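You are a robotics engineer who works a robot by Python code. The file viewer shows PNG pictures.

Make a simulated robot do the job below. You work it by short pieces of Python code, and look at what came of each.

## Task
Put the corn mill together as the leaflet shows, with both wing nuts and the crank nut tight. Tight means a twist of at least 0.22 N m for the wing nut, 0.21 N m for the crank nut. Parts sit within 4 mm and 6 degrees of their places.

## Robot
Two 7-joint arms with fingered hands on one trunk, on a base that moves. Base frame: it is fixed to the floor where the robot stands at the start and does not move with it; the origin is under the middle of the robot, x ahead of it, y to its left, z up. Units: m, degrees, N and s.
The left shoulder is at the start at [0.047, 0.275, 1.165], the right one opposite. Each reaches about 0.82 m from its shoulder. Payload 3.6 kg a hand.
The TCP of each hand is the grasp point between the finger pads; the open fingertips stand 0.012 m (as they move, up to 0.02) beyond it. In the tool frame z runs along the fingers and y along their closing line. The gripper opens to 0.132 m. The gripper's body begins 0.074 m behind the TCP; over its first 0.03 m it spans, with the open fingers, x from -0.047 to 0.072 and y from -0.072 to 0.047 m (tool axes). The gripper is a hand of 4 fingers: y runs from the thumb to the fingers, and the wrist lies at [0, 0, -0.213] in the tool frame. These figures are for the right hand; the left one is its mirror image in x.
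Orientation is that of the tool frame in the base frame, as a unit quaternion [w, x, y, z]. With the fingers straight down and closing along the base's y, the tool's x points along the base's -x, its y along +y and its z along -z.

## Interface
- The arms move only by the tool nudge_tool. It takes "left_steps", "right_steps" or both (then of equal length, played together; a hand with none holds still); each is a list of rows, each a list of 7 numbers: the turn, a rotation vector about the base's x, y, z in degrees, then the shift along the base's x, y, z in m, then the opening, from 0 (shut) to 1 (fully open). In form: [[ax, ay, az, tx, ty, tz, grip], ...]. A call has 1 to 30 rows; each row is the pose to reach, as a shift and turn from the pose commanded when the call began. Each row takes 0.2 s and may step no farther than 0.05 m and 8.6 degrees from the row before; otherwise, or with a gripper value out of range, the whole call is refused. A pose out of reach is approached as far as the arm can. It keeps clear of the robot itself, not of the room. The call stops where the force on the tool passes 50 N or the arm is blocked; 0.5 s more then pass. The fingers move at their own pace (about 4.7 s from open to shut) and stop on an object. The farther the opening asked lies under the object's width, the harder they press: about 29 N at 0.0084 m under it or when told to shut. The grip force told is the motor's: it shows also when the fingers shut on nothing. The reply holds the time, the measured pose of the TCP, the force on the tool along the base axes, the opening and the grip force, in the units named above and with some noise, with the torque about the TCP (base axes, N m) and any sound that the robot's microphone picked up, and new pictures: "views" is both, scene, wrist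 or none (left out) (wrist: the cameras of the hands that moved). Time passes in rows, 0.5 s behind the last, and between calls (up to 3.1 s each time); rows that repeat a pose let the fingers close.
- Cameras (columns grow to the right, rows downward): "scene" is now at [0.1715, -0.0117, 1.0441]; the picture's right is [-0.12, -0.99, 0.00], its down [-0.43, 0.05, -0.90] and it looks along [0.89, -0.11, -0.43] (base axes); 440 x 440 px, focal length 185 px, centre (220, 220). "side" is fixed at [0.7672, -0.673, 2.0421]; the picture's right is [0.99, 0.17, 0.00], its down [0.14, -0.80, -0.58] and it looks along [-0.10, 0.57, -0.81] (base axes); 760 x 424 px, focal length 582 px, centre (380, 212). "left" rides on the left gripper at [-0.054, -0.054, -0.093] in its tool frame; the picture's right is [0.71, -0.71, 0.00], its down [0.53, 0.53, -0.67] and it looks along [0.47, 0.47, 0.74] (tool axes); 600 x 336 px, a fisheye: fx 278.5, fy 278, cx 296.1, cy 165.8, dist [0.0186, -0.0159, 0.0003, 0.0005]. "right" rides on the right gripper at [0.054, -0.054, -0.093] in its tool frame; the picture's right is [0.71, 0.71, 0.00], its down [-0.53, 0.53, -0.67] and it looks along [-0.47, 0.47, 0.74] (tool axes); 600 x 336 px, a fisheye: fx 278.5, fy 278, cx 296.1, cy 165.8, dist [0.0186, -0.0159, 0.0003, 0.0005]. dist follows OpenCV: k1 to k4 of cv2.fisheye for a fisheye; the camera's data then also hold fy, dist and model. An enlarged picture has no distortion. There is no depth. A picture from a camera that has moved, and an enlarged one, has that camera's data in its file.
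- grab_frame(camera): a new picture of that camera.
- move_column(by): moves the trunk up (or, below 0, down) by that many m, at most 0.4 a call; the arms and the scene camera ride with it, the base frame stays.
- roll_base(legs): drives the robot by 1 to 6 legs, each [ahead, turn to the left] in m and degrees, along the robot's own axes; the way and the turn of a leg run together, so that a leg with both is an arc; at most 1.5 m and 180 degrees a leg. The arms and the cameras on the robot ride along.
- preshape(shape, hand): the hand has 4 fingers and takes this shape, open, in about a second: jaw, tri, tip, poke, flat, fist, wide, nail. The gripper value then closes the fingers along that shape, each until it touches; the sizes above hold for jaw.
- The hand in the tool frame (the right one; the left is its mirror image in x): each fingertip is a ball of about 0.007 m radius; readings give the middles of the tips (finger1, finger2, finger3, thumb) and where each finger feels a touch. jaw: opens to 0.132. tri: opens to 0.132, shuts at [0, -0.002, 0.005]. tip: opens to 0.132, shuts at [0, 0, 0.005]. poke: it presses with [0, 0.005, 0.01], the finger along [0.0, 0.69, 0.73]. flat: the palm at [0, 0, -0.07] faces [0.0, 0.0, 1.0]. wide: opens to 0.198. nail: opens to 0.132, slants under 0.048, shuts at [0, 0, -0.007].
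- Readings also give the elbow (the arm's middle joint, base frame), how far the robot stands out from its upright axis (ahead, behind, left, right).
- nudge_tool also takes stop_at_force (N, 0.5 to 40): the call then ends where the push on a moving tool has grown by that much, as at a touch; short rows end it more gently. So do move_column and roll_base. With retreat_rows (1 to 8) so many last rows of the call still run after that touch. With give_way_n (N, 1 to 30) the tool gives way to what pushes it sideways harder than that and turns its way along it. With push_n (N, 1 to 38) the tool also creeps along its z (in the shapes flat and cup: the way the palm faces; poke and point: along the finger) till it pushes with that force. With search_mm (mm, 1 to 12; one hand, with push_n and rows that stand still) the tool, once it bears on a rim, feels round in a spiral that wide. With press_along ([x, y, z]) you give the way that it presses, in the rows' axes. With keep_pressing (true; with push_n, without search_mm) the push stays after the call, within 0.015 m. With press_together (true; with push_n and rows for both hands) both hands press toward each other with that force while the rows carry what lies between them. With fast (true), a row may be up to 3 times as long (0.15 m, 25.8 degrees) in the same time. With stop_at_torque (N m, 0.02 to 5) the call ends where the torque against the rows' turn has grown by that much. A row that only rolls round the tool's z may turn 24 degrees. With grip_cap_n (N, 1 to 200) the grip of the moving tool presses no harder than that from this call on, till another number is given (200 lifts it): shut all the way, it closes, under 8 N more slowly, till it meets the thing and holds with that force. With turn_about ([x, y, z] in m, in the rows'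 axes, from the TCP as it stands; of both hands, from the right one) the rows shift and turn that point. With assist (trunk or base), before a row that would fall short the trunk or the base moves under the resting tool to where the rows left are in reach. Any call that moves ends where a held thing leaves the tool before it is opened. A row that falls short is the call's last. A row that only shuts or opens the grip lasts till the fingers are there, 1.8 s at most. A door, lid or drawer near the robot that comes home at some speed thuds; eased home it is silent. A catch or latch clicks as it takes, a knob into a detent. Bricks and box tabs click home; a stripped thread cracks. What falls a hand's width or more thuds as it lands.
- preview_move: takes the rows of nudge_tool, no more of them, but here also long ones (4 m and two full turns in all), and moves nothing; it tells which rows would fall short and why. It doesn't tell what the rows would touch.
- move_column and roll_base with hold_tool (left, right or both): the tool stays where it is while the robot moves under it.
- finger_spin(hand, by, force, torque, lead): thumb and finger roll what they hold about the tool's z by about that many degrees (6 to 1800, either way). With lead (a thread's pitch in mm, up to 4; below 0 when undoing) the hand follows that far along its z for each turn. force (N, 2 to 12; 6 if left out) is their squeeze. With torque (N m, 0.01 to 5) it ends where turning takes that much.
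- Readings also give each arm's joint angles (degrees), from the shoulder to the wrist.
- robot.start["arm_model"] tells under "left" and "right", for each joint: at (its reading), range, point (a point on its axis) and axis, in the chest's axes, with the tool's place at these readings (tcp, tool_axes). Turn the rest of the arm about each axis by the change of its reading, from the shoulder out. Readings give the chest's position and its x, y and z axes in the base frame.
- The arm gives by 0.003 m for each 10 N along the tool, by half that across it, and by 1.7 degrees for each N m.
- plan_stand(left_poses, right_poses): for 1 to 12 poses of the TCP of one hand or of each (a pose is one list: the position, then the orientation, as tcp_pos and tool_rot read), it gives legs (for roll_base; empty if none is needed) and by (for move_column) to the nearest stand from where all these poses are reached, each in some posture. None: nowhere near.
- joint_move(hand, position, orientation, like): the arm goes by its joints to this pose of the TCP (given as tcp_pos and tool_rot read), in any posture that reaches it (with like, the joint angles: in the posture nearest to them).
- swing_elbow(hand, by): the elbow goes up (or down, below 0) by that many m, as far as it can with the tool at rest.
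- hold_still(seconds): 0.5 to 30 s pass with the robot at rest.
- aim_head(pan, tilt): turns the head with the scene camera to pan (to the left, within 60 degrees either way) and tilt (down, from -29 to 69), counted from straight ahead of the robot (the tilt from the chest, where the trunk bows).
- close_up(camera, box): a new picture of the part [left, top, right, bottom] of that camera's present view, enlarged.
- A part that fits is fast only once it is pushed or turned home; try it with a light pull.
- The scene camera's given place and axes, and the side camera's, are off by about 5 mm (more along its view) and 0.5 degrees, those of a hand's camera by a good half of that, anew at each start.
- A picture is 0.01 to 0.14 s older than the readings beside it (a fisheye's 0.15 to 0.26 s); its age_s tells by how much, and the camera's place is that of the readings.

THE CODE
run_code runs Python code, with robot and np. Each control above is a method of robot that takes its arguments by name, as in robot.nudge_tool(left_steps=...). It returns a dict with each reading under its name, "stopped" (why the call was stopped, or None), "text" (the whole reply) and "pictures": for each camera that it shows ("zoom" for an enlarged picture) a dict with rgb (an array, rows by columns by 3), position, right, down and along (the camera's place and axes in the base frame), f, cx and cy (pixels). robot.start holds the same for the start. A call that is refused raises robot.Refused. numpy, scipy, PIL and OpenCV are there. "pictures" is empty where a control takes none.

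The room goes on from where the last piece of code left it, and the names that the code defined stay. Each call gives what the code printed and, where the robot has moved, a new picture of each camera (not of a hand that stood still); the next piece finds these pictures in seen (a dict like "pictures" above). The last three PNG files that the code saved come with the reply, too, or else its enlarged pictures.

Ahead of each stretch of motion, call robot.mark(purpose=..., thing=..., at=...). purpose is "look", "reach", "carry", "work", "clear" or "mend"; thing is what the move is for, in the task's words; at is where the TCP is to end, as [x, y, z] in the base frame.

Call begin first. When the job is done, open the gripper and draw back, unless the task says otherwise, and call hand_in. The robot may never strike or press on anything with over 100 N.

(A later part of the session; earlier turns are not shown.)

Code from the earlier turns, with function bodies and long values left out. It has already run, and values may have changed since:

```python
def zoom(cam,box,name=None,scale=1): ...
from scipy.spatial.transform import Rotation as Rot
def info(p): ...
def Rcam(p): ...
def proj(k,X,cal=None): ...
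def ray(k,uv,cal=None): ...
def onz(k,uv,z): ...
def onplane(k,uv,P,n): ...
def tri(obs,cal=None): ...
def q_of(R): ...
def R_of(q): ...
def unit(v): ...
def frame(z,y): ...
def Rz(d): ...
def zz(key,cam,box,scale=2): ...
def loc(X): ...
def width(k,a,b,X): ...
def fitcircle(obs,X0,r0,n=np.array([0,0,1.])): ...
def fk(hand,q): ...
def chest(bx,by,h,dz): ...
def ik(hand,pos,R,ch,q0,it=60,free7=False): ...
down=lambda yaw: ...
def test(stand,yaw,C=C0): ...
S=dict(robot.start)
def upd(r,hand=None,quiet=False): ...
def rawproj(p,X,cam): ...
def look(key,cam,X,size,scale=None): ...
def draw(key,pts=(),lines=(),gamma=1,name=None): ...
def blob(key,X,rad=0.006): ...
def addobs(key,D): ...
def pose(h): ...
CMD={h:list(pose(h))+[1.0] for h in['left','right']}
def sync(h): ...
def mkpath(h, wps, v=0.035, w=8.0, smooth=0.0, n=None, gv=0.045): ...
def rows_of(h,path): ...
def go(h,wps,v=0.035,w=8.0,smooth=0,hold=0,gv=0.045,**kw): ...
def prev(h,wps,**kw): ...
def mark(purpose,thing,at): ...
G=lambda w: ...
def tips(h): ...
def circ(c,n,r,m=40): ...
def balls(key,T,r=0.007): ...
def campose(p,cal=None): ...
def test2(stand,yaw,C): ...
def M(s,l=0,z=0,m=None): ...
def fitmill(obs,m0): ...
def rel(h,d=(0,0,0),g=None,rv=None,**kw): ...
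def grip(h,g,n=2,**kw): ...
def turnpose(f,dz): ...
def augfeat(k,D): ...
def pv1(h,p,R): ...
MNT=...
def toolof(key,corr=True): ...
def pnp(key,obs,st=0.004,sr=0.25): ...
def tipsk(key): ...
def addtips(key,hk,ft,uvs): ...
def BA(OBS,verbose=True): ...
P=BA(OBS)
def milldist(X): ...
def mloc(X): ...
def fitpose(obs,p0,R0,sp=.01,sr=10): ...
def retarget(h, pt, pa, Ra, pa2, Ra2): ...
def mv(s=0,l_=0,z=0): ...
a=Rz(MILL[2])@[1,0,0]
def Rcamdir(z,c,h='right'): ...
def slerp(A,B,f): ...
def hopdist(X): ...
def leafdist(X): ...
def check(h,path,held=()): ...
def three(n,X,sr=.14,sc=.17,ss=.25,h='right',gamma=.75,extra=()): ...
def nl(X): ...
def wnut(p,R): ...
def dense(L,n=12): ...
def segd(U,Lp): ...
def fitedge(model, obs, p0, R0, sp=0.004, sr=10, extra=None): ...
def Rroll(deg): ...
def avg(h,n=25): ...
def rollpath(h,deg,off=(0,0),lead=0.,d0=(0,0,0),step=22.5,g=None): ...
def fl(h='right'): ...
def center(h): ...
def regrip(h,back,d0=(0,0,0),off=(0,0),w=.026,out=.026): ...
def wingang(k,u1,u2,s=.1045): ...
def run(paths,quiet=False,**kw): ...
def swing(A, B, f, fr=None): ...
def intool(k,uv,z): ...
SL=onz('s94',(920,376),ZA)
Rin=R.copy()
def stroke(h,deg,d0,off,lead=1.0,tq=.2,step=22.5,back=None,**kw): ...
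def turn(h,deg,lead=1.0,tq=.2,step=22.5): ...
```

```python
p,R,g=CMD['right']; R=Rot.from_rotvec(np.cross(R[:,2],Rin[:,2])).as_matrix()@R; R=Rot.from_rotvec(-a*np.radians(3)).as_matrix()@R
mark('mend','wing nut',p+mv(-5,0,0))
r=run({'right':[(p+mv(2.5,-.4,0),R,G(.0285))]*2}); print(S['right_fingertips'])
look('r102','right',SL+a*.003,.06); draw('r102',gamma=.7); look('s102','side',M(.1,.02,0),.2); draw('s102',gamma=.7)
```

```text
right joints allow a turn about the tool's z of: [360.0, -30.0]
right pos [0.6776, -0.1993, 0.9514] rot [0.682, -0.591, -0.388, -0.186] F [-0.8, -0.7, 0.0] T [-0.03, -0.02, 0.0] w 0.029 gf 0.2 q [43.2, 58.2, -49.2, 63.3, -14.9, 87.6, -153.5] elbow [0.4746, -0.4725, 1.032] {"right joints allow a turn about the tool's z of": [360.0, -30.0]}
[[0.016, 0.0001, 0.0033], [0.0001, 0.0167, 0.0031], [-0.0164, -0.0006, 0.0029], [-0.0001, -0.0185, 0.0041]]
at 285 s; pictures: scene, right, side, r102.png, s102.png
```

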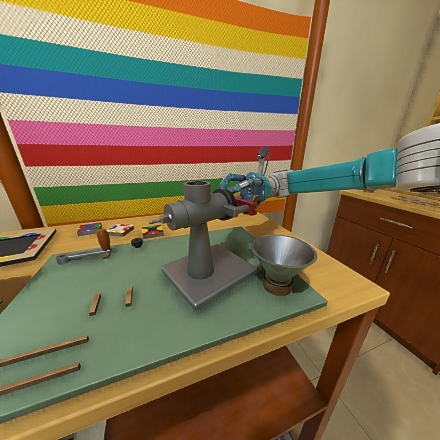

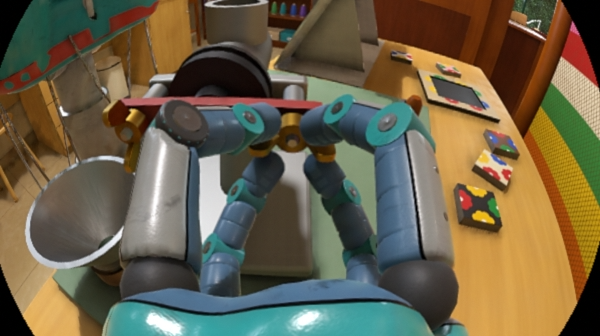

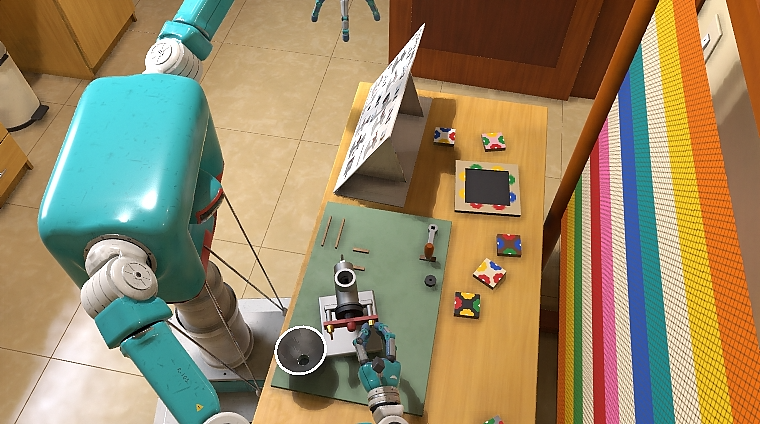

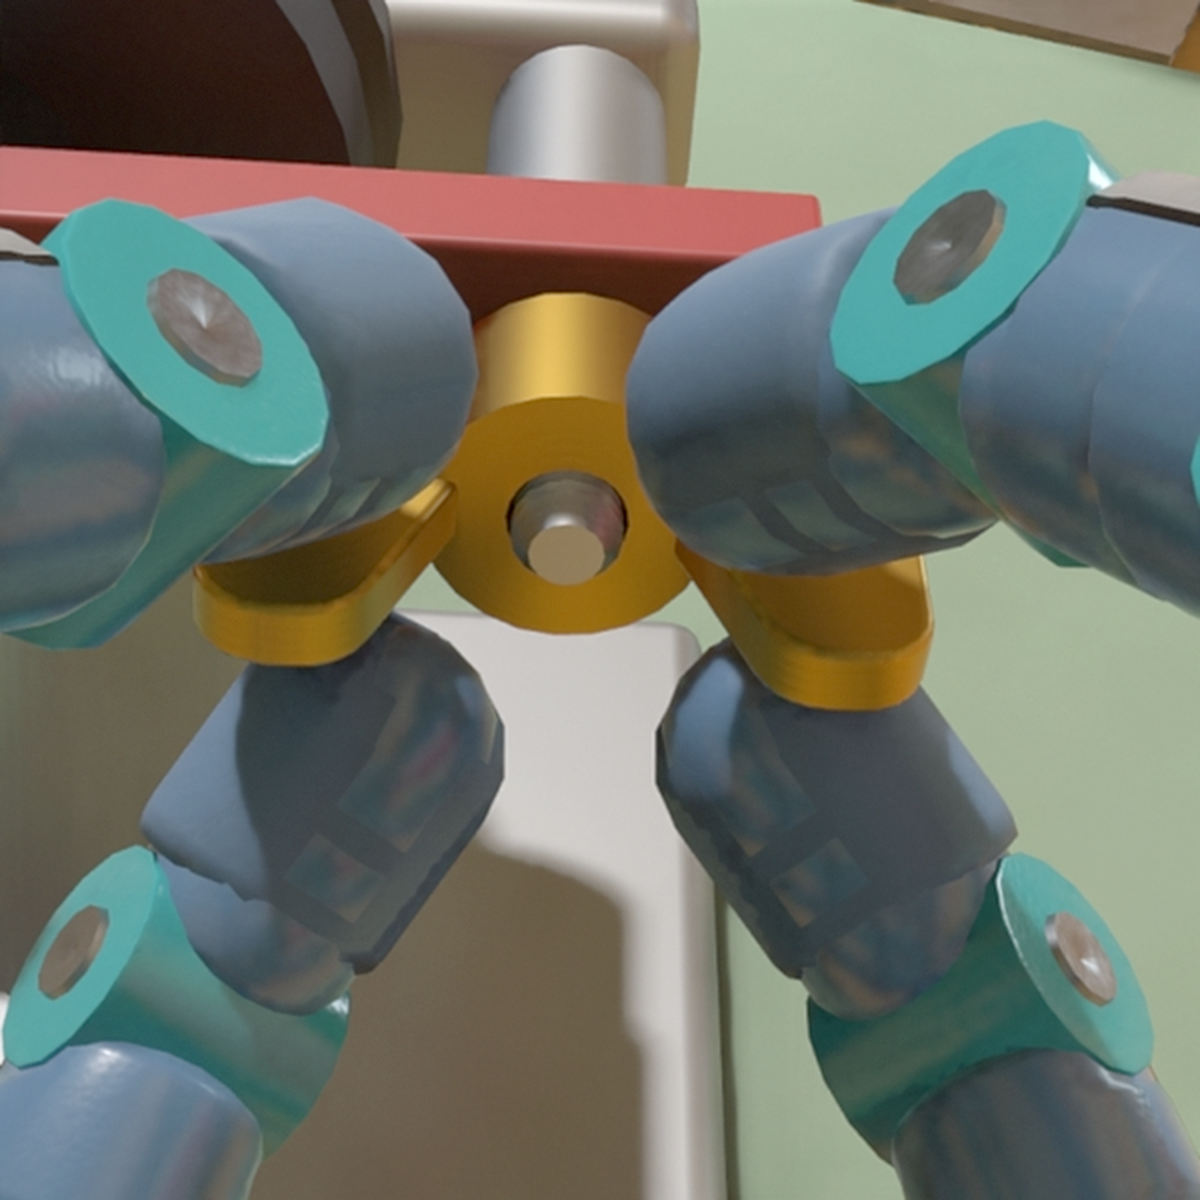

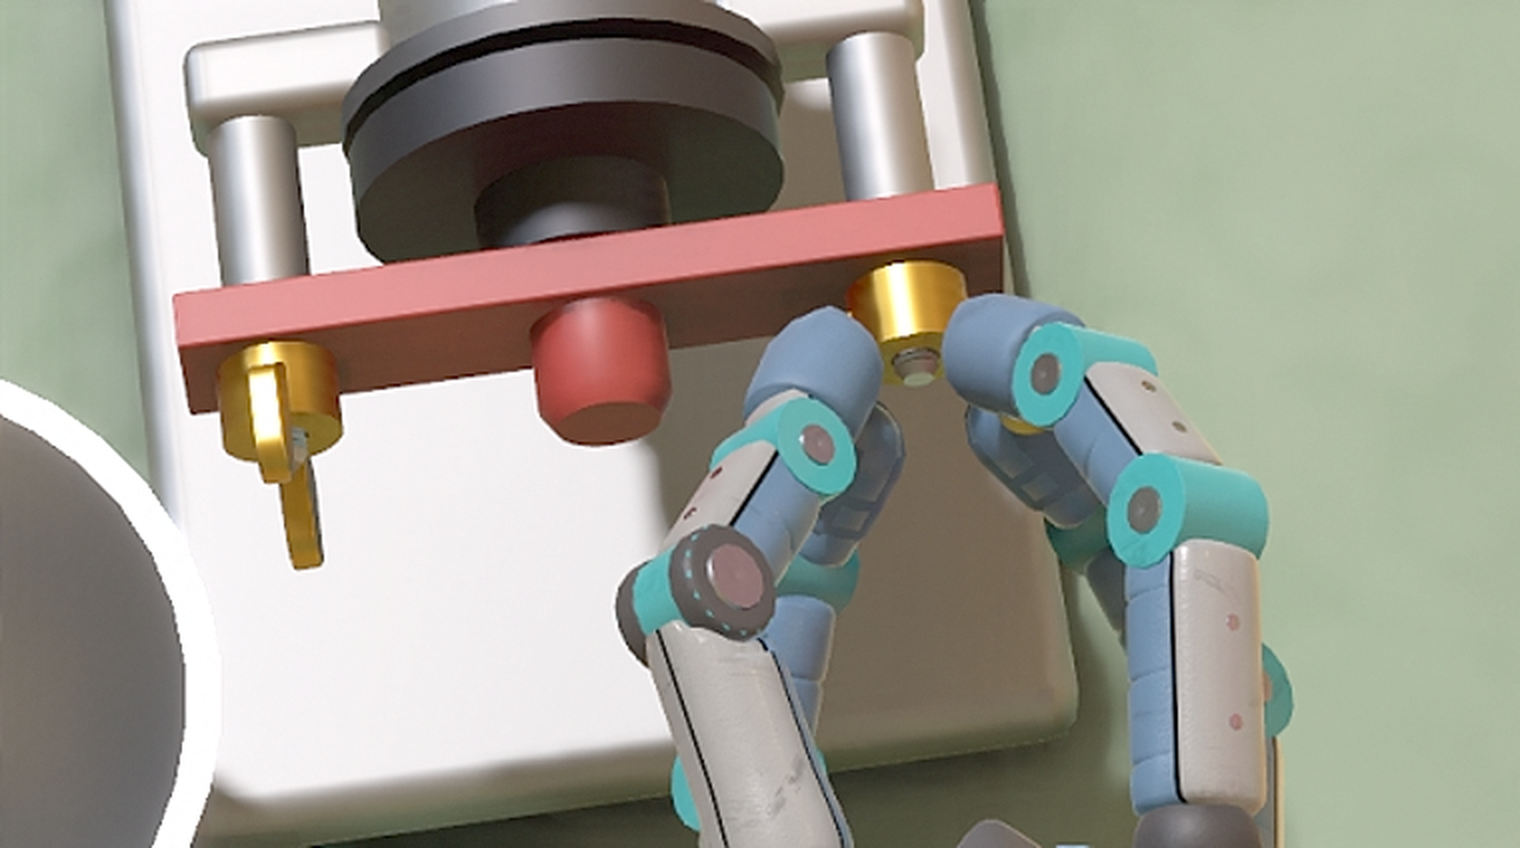

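```python
print([intool('r102',(567,520),z) for z in(.009,.010,.011)])
p,R,g=CMD['right']
mark('work','wing nut',p+mv(-7,0,0))
r=run({'right':[(p+mv(-d_,0,0),R,g) for d_ in(1,3.5,6)]},stop_at_force=4); print(S['right_fingertips'])
look('r103','right',SL+a*.003,.05); draw('r103',gamma=.7)
```

```text
[array([-0.72,  0.26,  9.  ]), array([-1.26,  0.77, 10.  ]), array([-1.8 ,  1.28, 11.  ])]
right joints allow a turn about the tool's z of: [360.0, -40.0]
right pos [0.6753, -0.1919, 0.9524] rot [0.682, -0.591, -0.389, -0.186] F [-0.1, 0.4, -0.2] T [0.02, 0.0, 0.02] w 0.0281 gf 0.1 q [43.0, 58.1, -49.1, 64.5, -15.1, 86.4, -153.3] elbow [0.4731, -0.4697, 1.0314] {"right joints allow a turn about the tool's z of": [360.0, -40.0]}
[[0.0202, 0.0, 0.0054], [0.0006, 0.0203, 0.005], [-0.0208, 0.0002, 0.0044], [0.0006, -0.0209, 0.0052]]
at 286 s; pictures: scene, right, side, r103.png
```

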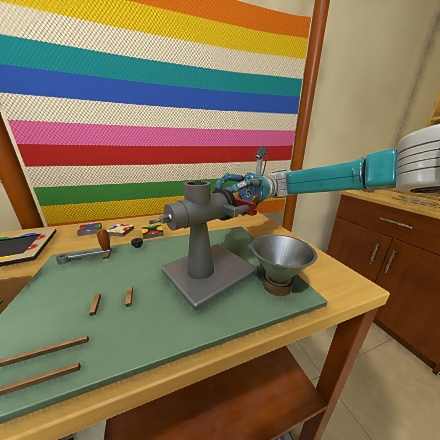

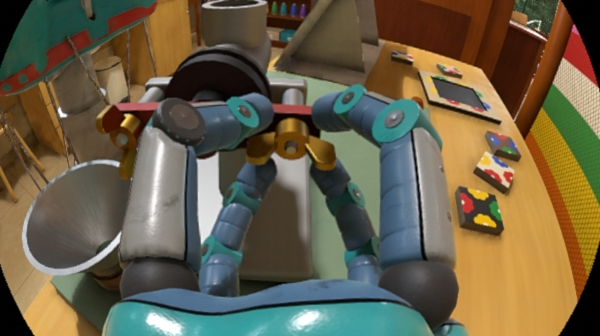

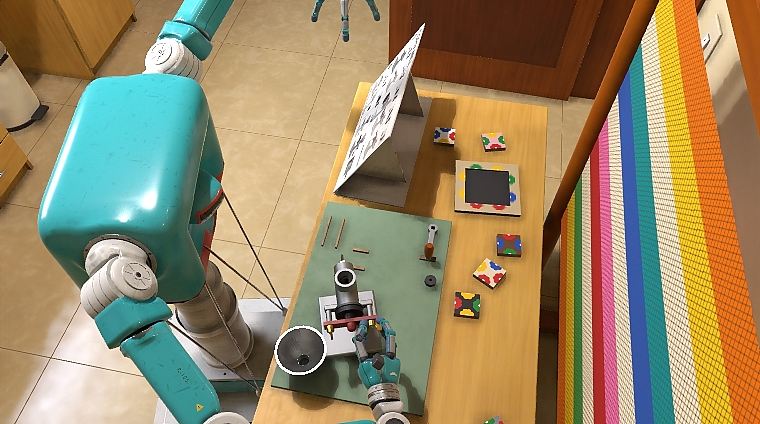

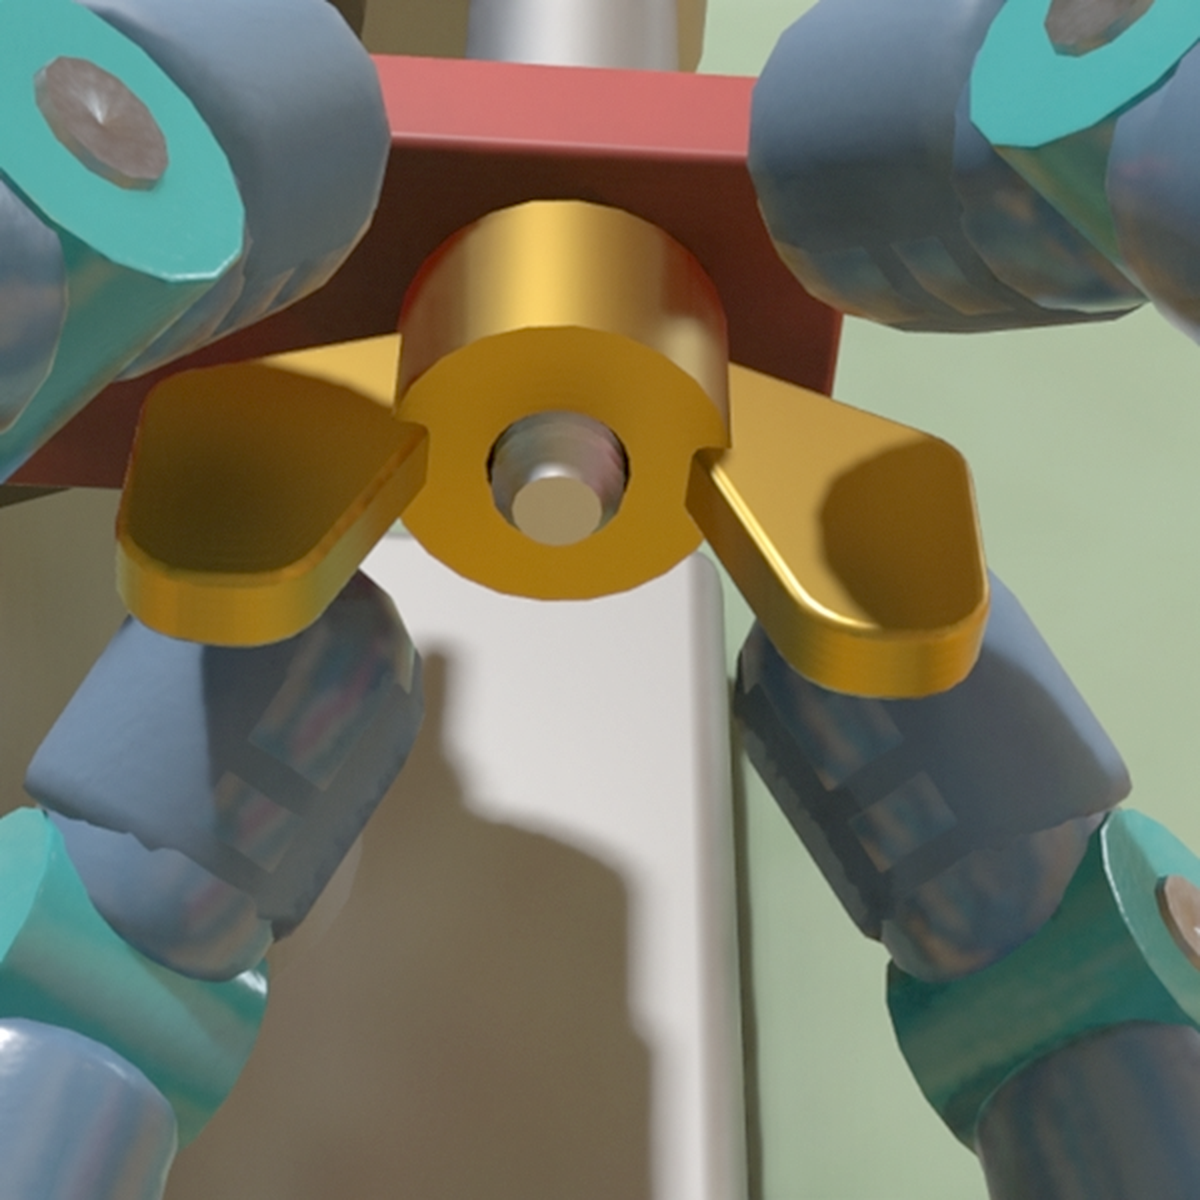

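```python
def regrip(h,back,d0=(0,0,0),off=(0,0),w=.027,out=.026):
    p,R,_=CMD[h]; z=R[:,2]; c=p+R@np.array([off[0],off[1],0])/1000+np.array(d0)
    n=int(np.ceil(abs(back)/23.8)); path=[(p,R,G(w)),(c-z*out*.5,R,G(w)),(c-z*out,R,G(w))]
    for t in np.linspace(0,-back,n+1)[1:]: path.append((c-z*out,Rot.from_rotvec(z*np.radians(t)).as_matrix()@R,G(w)))
    r=run({h:path},quiet=True)
    if r['stopped']: print(r['stopped']); return False
    R2=path[-1][1]
    r=run({h:[(c-z*out*.5,R2,G(w)),(c,R2,G(w))]},stop_at_force=4,quiet=True)
    if r['stopped']: print(r['stopped']); return False
    grip(h,0,1); return True
print(intool('r103',(559,468),.003))
CMD['right'][0]=CMD['right'][0]
r=run({'right':[(CMD['right'][0]+mv(-.3,-.5,0),CMD['right'][1],CMD['right'][2])]},quiet=True)
grip('right',0,1); fl()
r=turn('right',355)
look('r104','right',SL+a*.003,.05); draw('r104',gamma=.7)
```

```text
[-0.32 -0.6   3.  ]
right joints allow a turn about the tool's z of: [360.0, -40.0]
right pos [0.676, -0.1901, 0.9525] rot [0.682, -0.591, -0.388, -0.187] F [-1.5, 0.9, 0.3] T [0.03, -0.01, 0.0] w 0.0128 gf 28.6 q [42.9, 58.1, -49.1, 64.8, -15.1, 86.2, -153.4] elbow [0.4721, -0.471, 1.0333] {'right_mean force': [-0.18, 0.12, 0.39], 'right_touch': [[0.0077, 0.0009, 0.0042], [-0.0002, 0.0076, 0.0042], [-0.0081, -0.0006, 0.0039], [-0.0002, -0.0075, 0.0041]], "right joints allow a turn about the tool's z of": [360.0, -40.0]}
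tips [[0.0112, -0.0001, 0.0039], [-0.0005, 0.0113, 0.0032], [-0.0113, 0.0, 0.0033], [-0.0003, -0.0105, 0.0031]]
F(s,l,z) [-1.3 -1.1  0.3] T [0.02 0.03 0.  ] tips [[0.0112, -0.0001, 0.0039], [-0.0005, 0.0113, 0.0032], [-0.0113, 0.0, 0.0033], [-0.0003, -0.0105, 0.0031]]
right joints allow a turn about the tool's z of: [10.0, -360.0]
right pos [0.6756, -0.1897, 0.9526] rot [0.674, -0.573, -0.412, -0.217] F [0.8, 2.1, 0.1] T [0.03, -0.06, -0.02] w 0.0126 gf 29.0 q [81.6, 59.4, -128.2, 65.8, 35.8, 91.9, 168.6] elbow [0.5313, -0.4287, 1.1549] {'right_touch': [[0.0081, 0.0012, 0.0051], [0.0001, 0.009, 0.0044], [-0.0084, -0.001, 0.0043], [-0.0008, -0.0069, 0.0044]], "right joints allow a turn about the tool's z of": [10.0, -360.0]}
F(s,l,z) [-1.8  1.4  0.1] T [ 0.07  0.01 -0.02] tips [[0.0112, -0.0001, 0.0039], [-0.0005, 0.0113, 0.0032], [-0.0113, 0.0, 0.0033], [-0.0003, -0.0107, 0.0041]]
at 291 s; pictures: scene, right, side, r104.png
```

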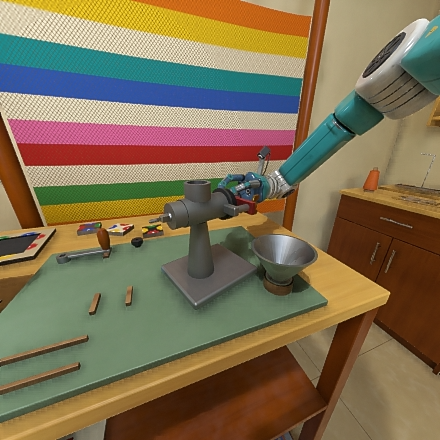

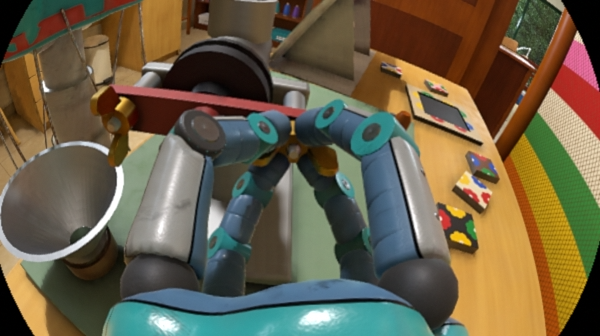

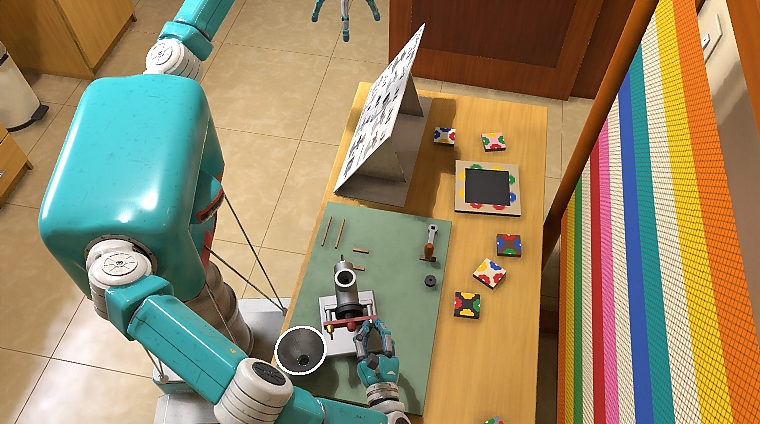

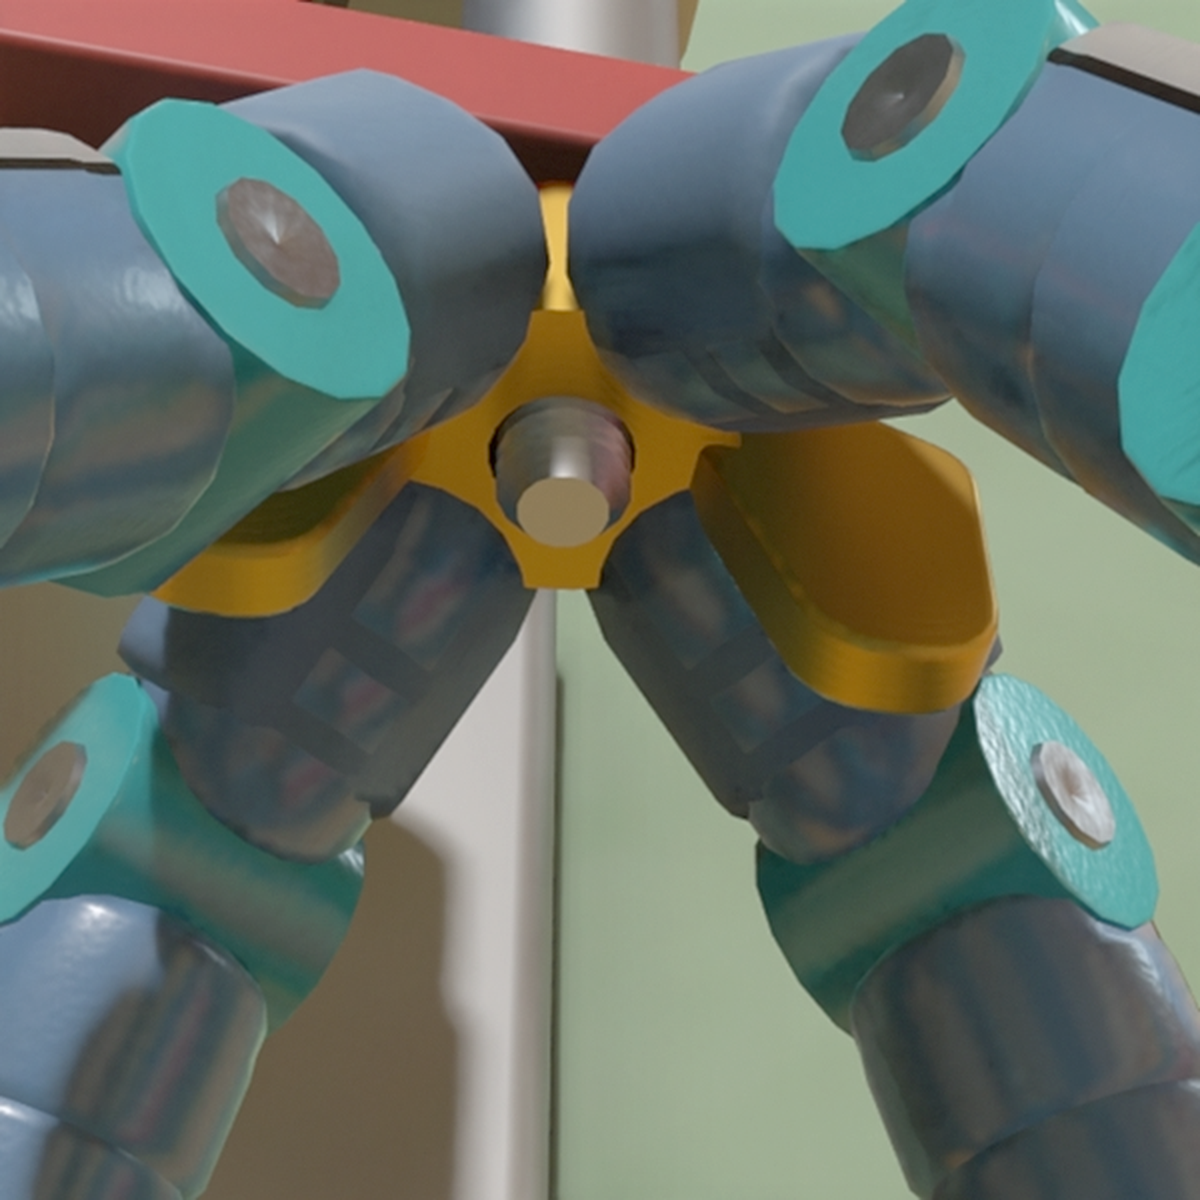

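```python
ok=regrip('right',264,d0=mv(.2,.2,0)); fl()
if ok:
    R0=CMD['right'][1].copy()
    full=rollpath('right',140,off=center('right')*.6,lead=1,step=1)
    path=[full[i-1] for i in [15,30,42,52,60]+list(range(64,141,4))]
    r=run({'right':path},stop_at_torque=.34); fl()
    print(np.degrees(Rot.from_matrix(CMD['right'][1]@R0.T).as_rotvec())@-a)
look('r105','right',SL+a*.003,.05); draw('r105',gamma=.7); look('s105','side',M(.1,.02,0),.2); draw('s105',gamma=.7)
```

```text
right joints allow a turn about the tool's z of: [270.0, -130.0]
right pos [0.6734, -0.1911, 0.9548] rot [-0.611, 0.691, -0.147, -0.356] F [-4.1, -1.6, 2.6] T [-0.04, -0.03, 0.0] w 0.0165 gf 29.0 q [52.4, 63.0, -70.0, 66.1, -0.7, 84.5, -71.9] elbow [0.4887, -0.4733, 1.0731] {'right_mean force': [-0.58, -2.76, 0.52], 'right_touch': [[0.012, 0.0007, 0.0025], [0.0007, 0.0067, 0.0033], [-0.0048, -0.0012, 0.0032], [0.0004, -0.0069, 0.0025]], "right joints allow a turn about the tool's z of": [270.0, -130.0]}
tips [[0.0152, 0.0001, 0.0032], [0.0003, 0.0103, 0.0034], [-0.0087, 0.0001, 0.0032], [0.0005, -0.0106, 0.0027]]
F(s,l,z) [ 0.3 -4.4  2.6] T [ 0.02 -0.05  0.  ] tips [[0.0152, 0.0001, 0.0032], [0.0003, 0.0103, 0.0034], [-0.0087, 0.0001, 0.0032], [0.0005, -0.0106, 0.0027]]
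right joints allow a turn about the tool's z of: [180.0, -210.0] | stopped in row 12 (right hand): the torque grew by the amount asked; the commanded pose is now the measured one
right pos [0.6759, -0.1898, 0.9552] rot [0.219, -0.414, 0.571, 0.674] F [-2.0, -1.7, 1.7] T [0.04, -0.27, -0.1] w 0.0169 gf 28.9 q [62.6, 64.1, -89.2, 65.7, 11.6, 85.4, 4.1] elbow [0.5045, -0.4663, 1.1021] {'right_touch': [[0.0108, -0.0017, 0.0018], [-0.001, 0.0071, 0.0028], [-0.0052, -0.0011, 0.0028], [0.0006, -0.0093, 0.0037]], "right joints allow a turn about the tool's z of": [180.0, -210.0]}
STOPPED: stopped in row 12 (right hand): the torque grew by the amount asked; the commanded pose is now the measured one
F(s,l,z) [ 1.  -2.4  1.7] T [ 0.27 -0.05 -0.1 ] tips [[0.0137, -0.0002, 0.002], [0.0002, 0.0092, 0.0024], [-0.0087, 0.0001, 0.0032], [-0.0003, -0.0117, 0.0028]]
83.48250247161621
at 302 s; pictures: scene, right, side, r105.png, s105.png
```

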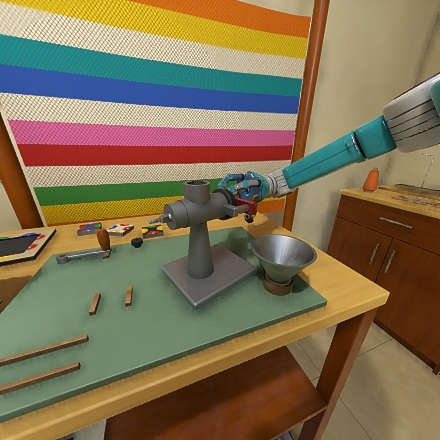

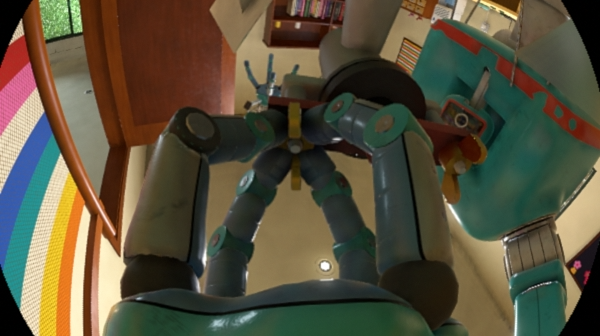

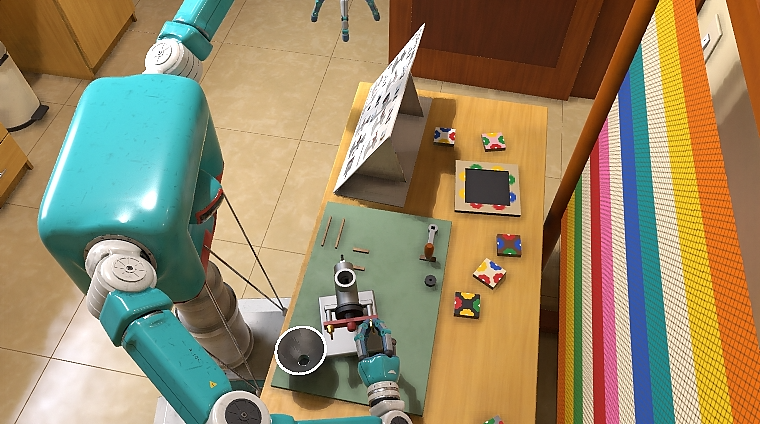

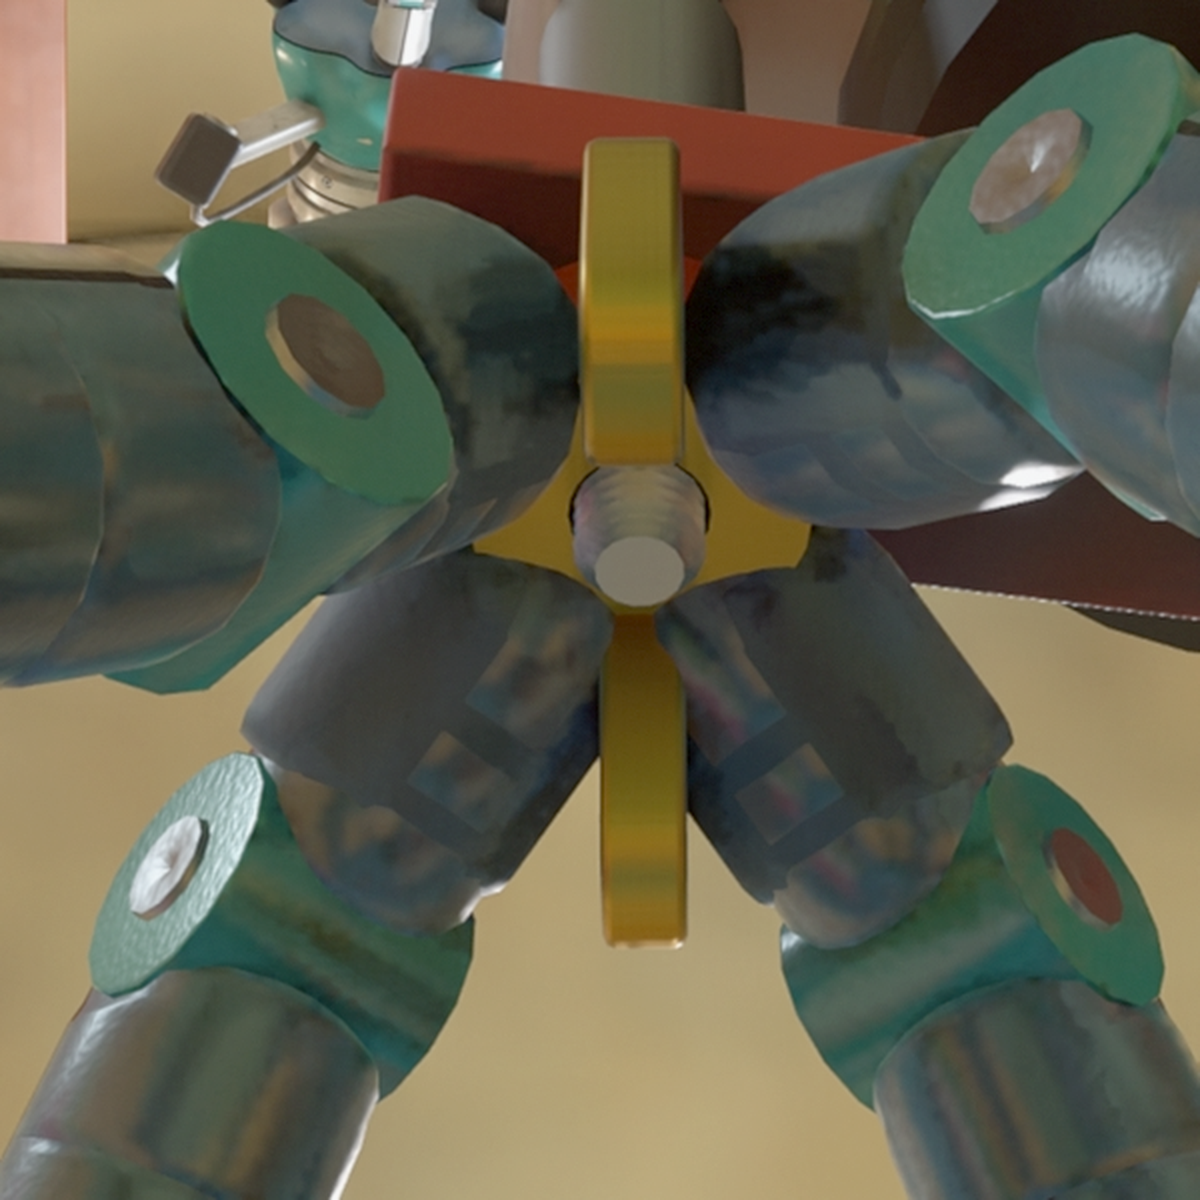

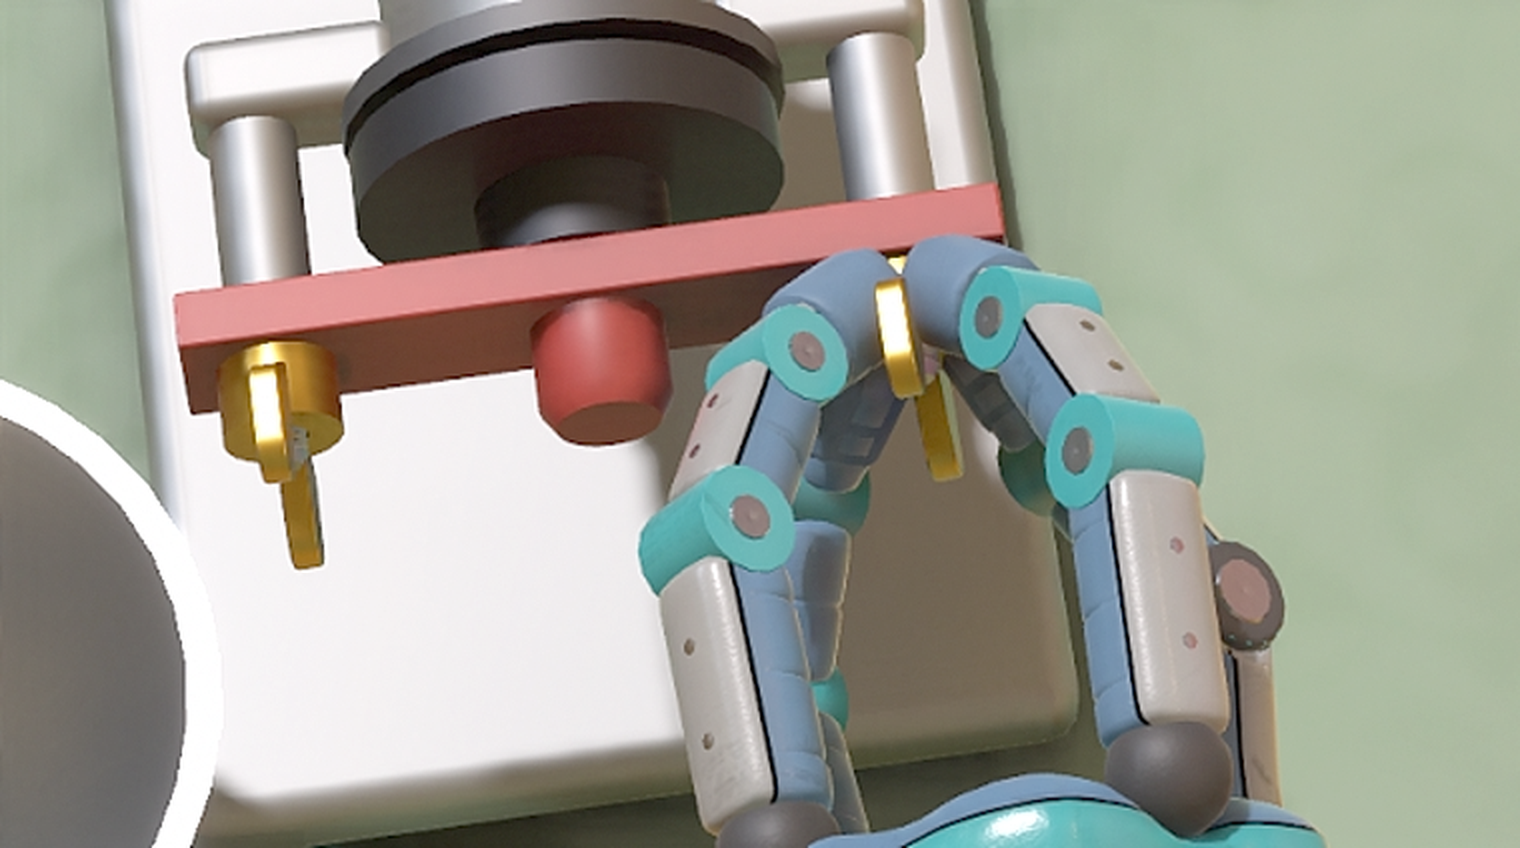

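```python
r=run({'right':rollpath('right',6,step=2)},stop_at_torque=.15); fl()
look('s106','side',M(.1,.02,0),.2); draw('s106',gamma=.7)
print({k:np.round(v,4) for k,v in P.items()}); print(MNT)
print([ (j['range']) for j in robot.start['arm_model']['left']['joints']] if 'joints' in robot.start['arm_model']['left'] else robot.start['arm_model']['left'])
look('s107','side',np.array([.77,.09,.82]),.40); draw('s107',[P['hub'],P['handle'],P['cnut']],gamma=.7)
look('c107','scene',np.array([.77,.08,.83]),.22); draw('c107',[P['hub'],P['handle'],P['cnut']],gamma=.6)
```

```text
right joints allow a turn about the tool's z of: [180.0, -220.0]
right pos [0.6763, -0.1897, 0.9552] rot [0.182, -0.384, 0.591, 0.685] F [-3.5, -1.4, 0.9] T [0.09, -0.34, -0.11] w 0.0169 gf 29.1 q [63.2, 64.0, -90.3, 65.5, 12.3, 85.6, 9.7] elbow [0.5037, -0.4618, 1.1031] {'right_touch': [[0.0111, -0.0003, 0.0019], [-0.0011, 0.007, 0.0028], [-0.0051, -0.0013, 0.0034], [0.0011, -0.0089, 0.0039]], "right joints allow a turn about the tool's z of": [180.0, -220.0]}
F(s,l,z) [ 0.2 -3.8  0.9] T [ 0.35 -0.02 -0.11] tips [[0.0137, -0.0002, 0.002], [0.0002, 0.0092, 0.0024], [-0.0087, 0.0001, 0.0032], [-0.0003, -0.0117, 0.0028]]
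{'barA': array([0.6533, 0.124 , 0.8178]), 'barB': array([0.72  , 0.0726, 0.8176]), 'boss': array([0.687 , 0.0983, 0.8313]), 'w1': array([0.6053, 0.1062, 0.8203]), 'w2': array([0.5811, 0.0365, 0.8201]), 'hub': array([0.7711, 0.1544, 0.8235]), 'handle': array([0.7682, 0.0691, 0.8736]), 'cnut': array([0.7819, 0.0032, 0.8284]), 'disc': array([0.6714, 0.0123, 0.8296]), 'matNL': array([0.4877, 0.2017, 0.8088]), 'matFL': array([0.8165, 0.1925, 0.8084]), 'augtip': array([0.5217, 0.0157, 0.8263]), 'neck': array([ 0.5869, -0.0981,  0.9958]), 'studL': array([ 0.6807, -0.0511,  0.9502]), 'studR': array([ 0.6847, -0.1352,  0.9504]), 'back': array([ 0.5353, -0.1003,  0.9499]), 'sqend_near': array([0.5205, 0.1681, 0.8316]), 'sqend_far': array([0.5321, 0.1682, 0.8315]), 'bsq0_far': array([0.5271, 0.0443, 0.8304])}
{'right': (array([ 0.054, -0.054, -0.093]), array([[ 0.7071, -0.5254, -0.4733],
       [ 0.7071,  0.5254,  0.4733],
       [ 0.    , -0.6693,  0.743 ]])), 'left': (array([-0.054, -0.054, -0.093]), array([[ 0.7071,  0.5254,  0.4733],
       [-0.7071,  0.5254,  0.4733],
       [ 0.    , -0.6693,  0.743 ]]))}
{'at': [106.95, 50.81, -58.9, 82.98, -69.24, 115.21, -27.07], 'range': [[-66.0, 170.0], [-23.0, 147.0], [-147.0, 147.0], [2.0, 144.0], [-164.0, 164.0], [-115.0, 115.0], [-172.0, 172.0]], 'point': [[0.0189, 0.2146, 0.0015], [0.0381, 0.2749, 0.0263], [0.1126, 0.3177, 0.0634], [0.2953, 0.3923, 0.1614], [0.3539, 0.3344, 0.212], [0.4318, 0.1766, 0.298], [0.4336, 0.1766, 0.243]], 'axis': [[0.0003, -0.9553, -0.2955], [-0.2924, -0.2827, 0.9136], [-0.7961, -0.4573, -0.3963], [0.524, -0.1935, -0.8294], [-0.3976, 0.8056, -0.4392], [0.89, 0.455, 0.0288], [-0.0324, 0.0001, 0.9995]], 'slides': [False, False, False, False, False, False, False], 'tcp': [0.4387, 0.1766, 0.0852], 'tool_axes':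 [[-0.9995, 0.0, -0.0324], [0.0, 1.0, -0.0001], [0.0324, -0.0001, -0.9995]]}
at 304 s; pictures: scene, right, side, s106.png, s107.png, c107.png
```

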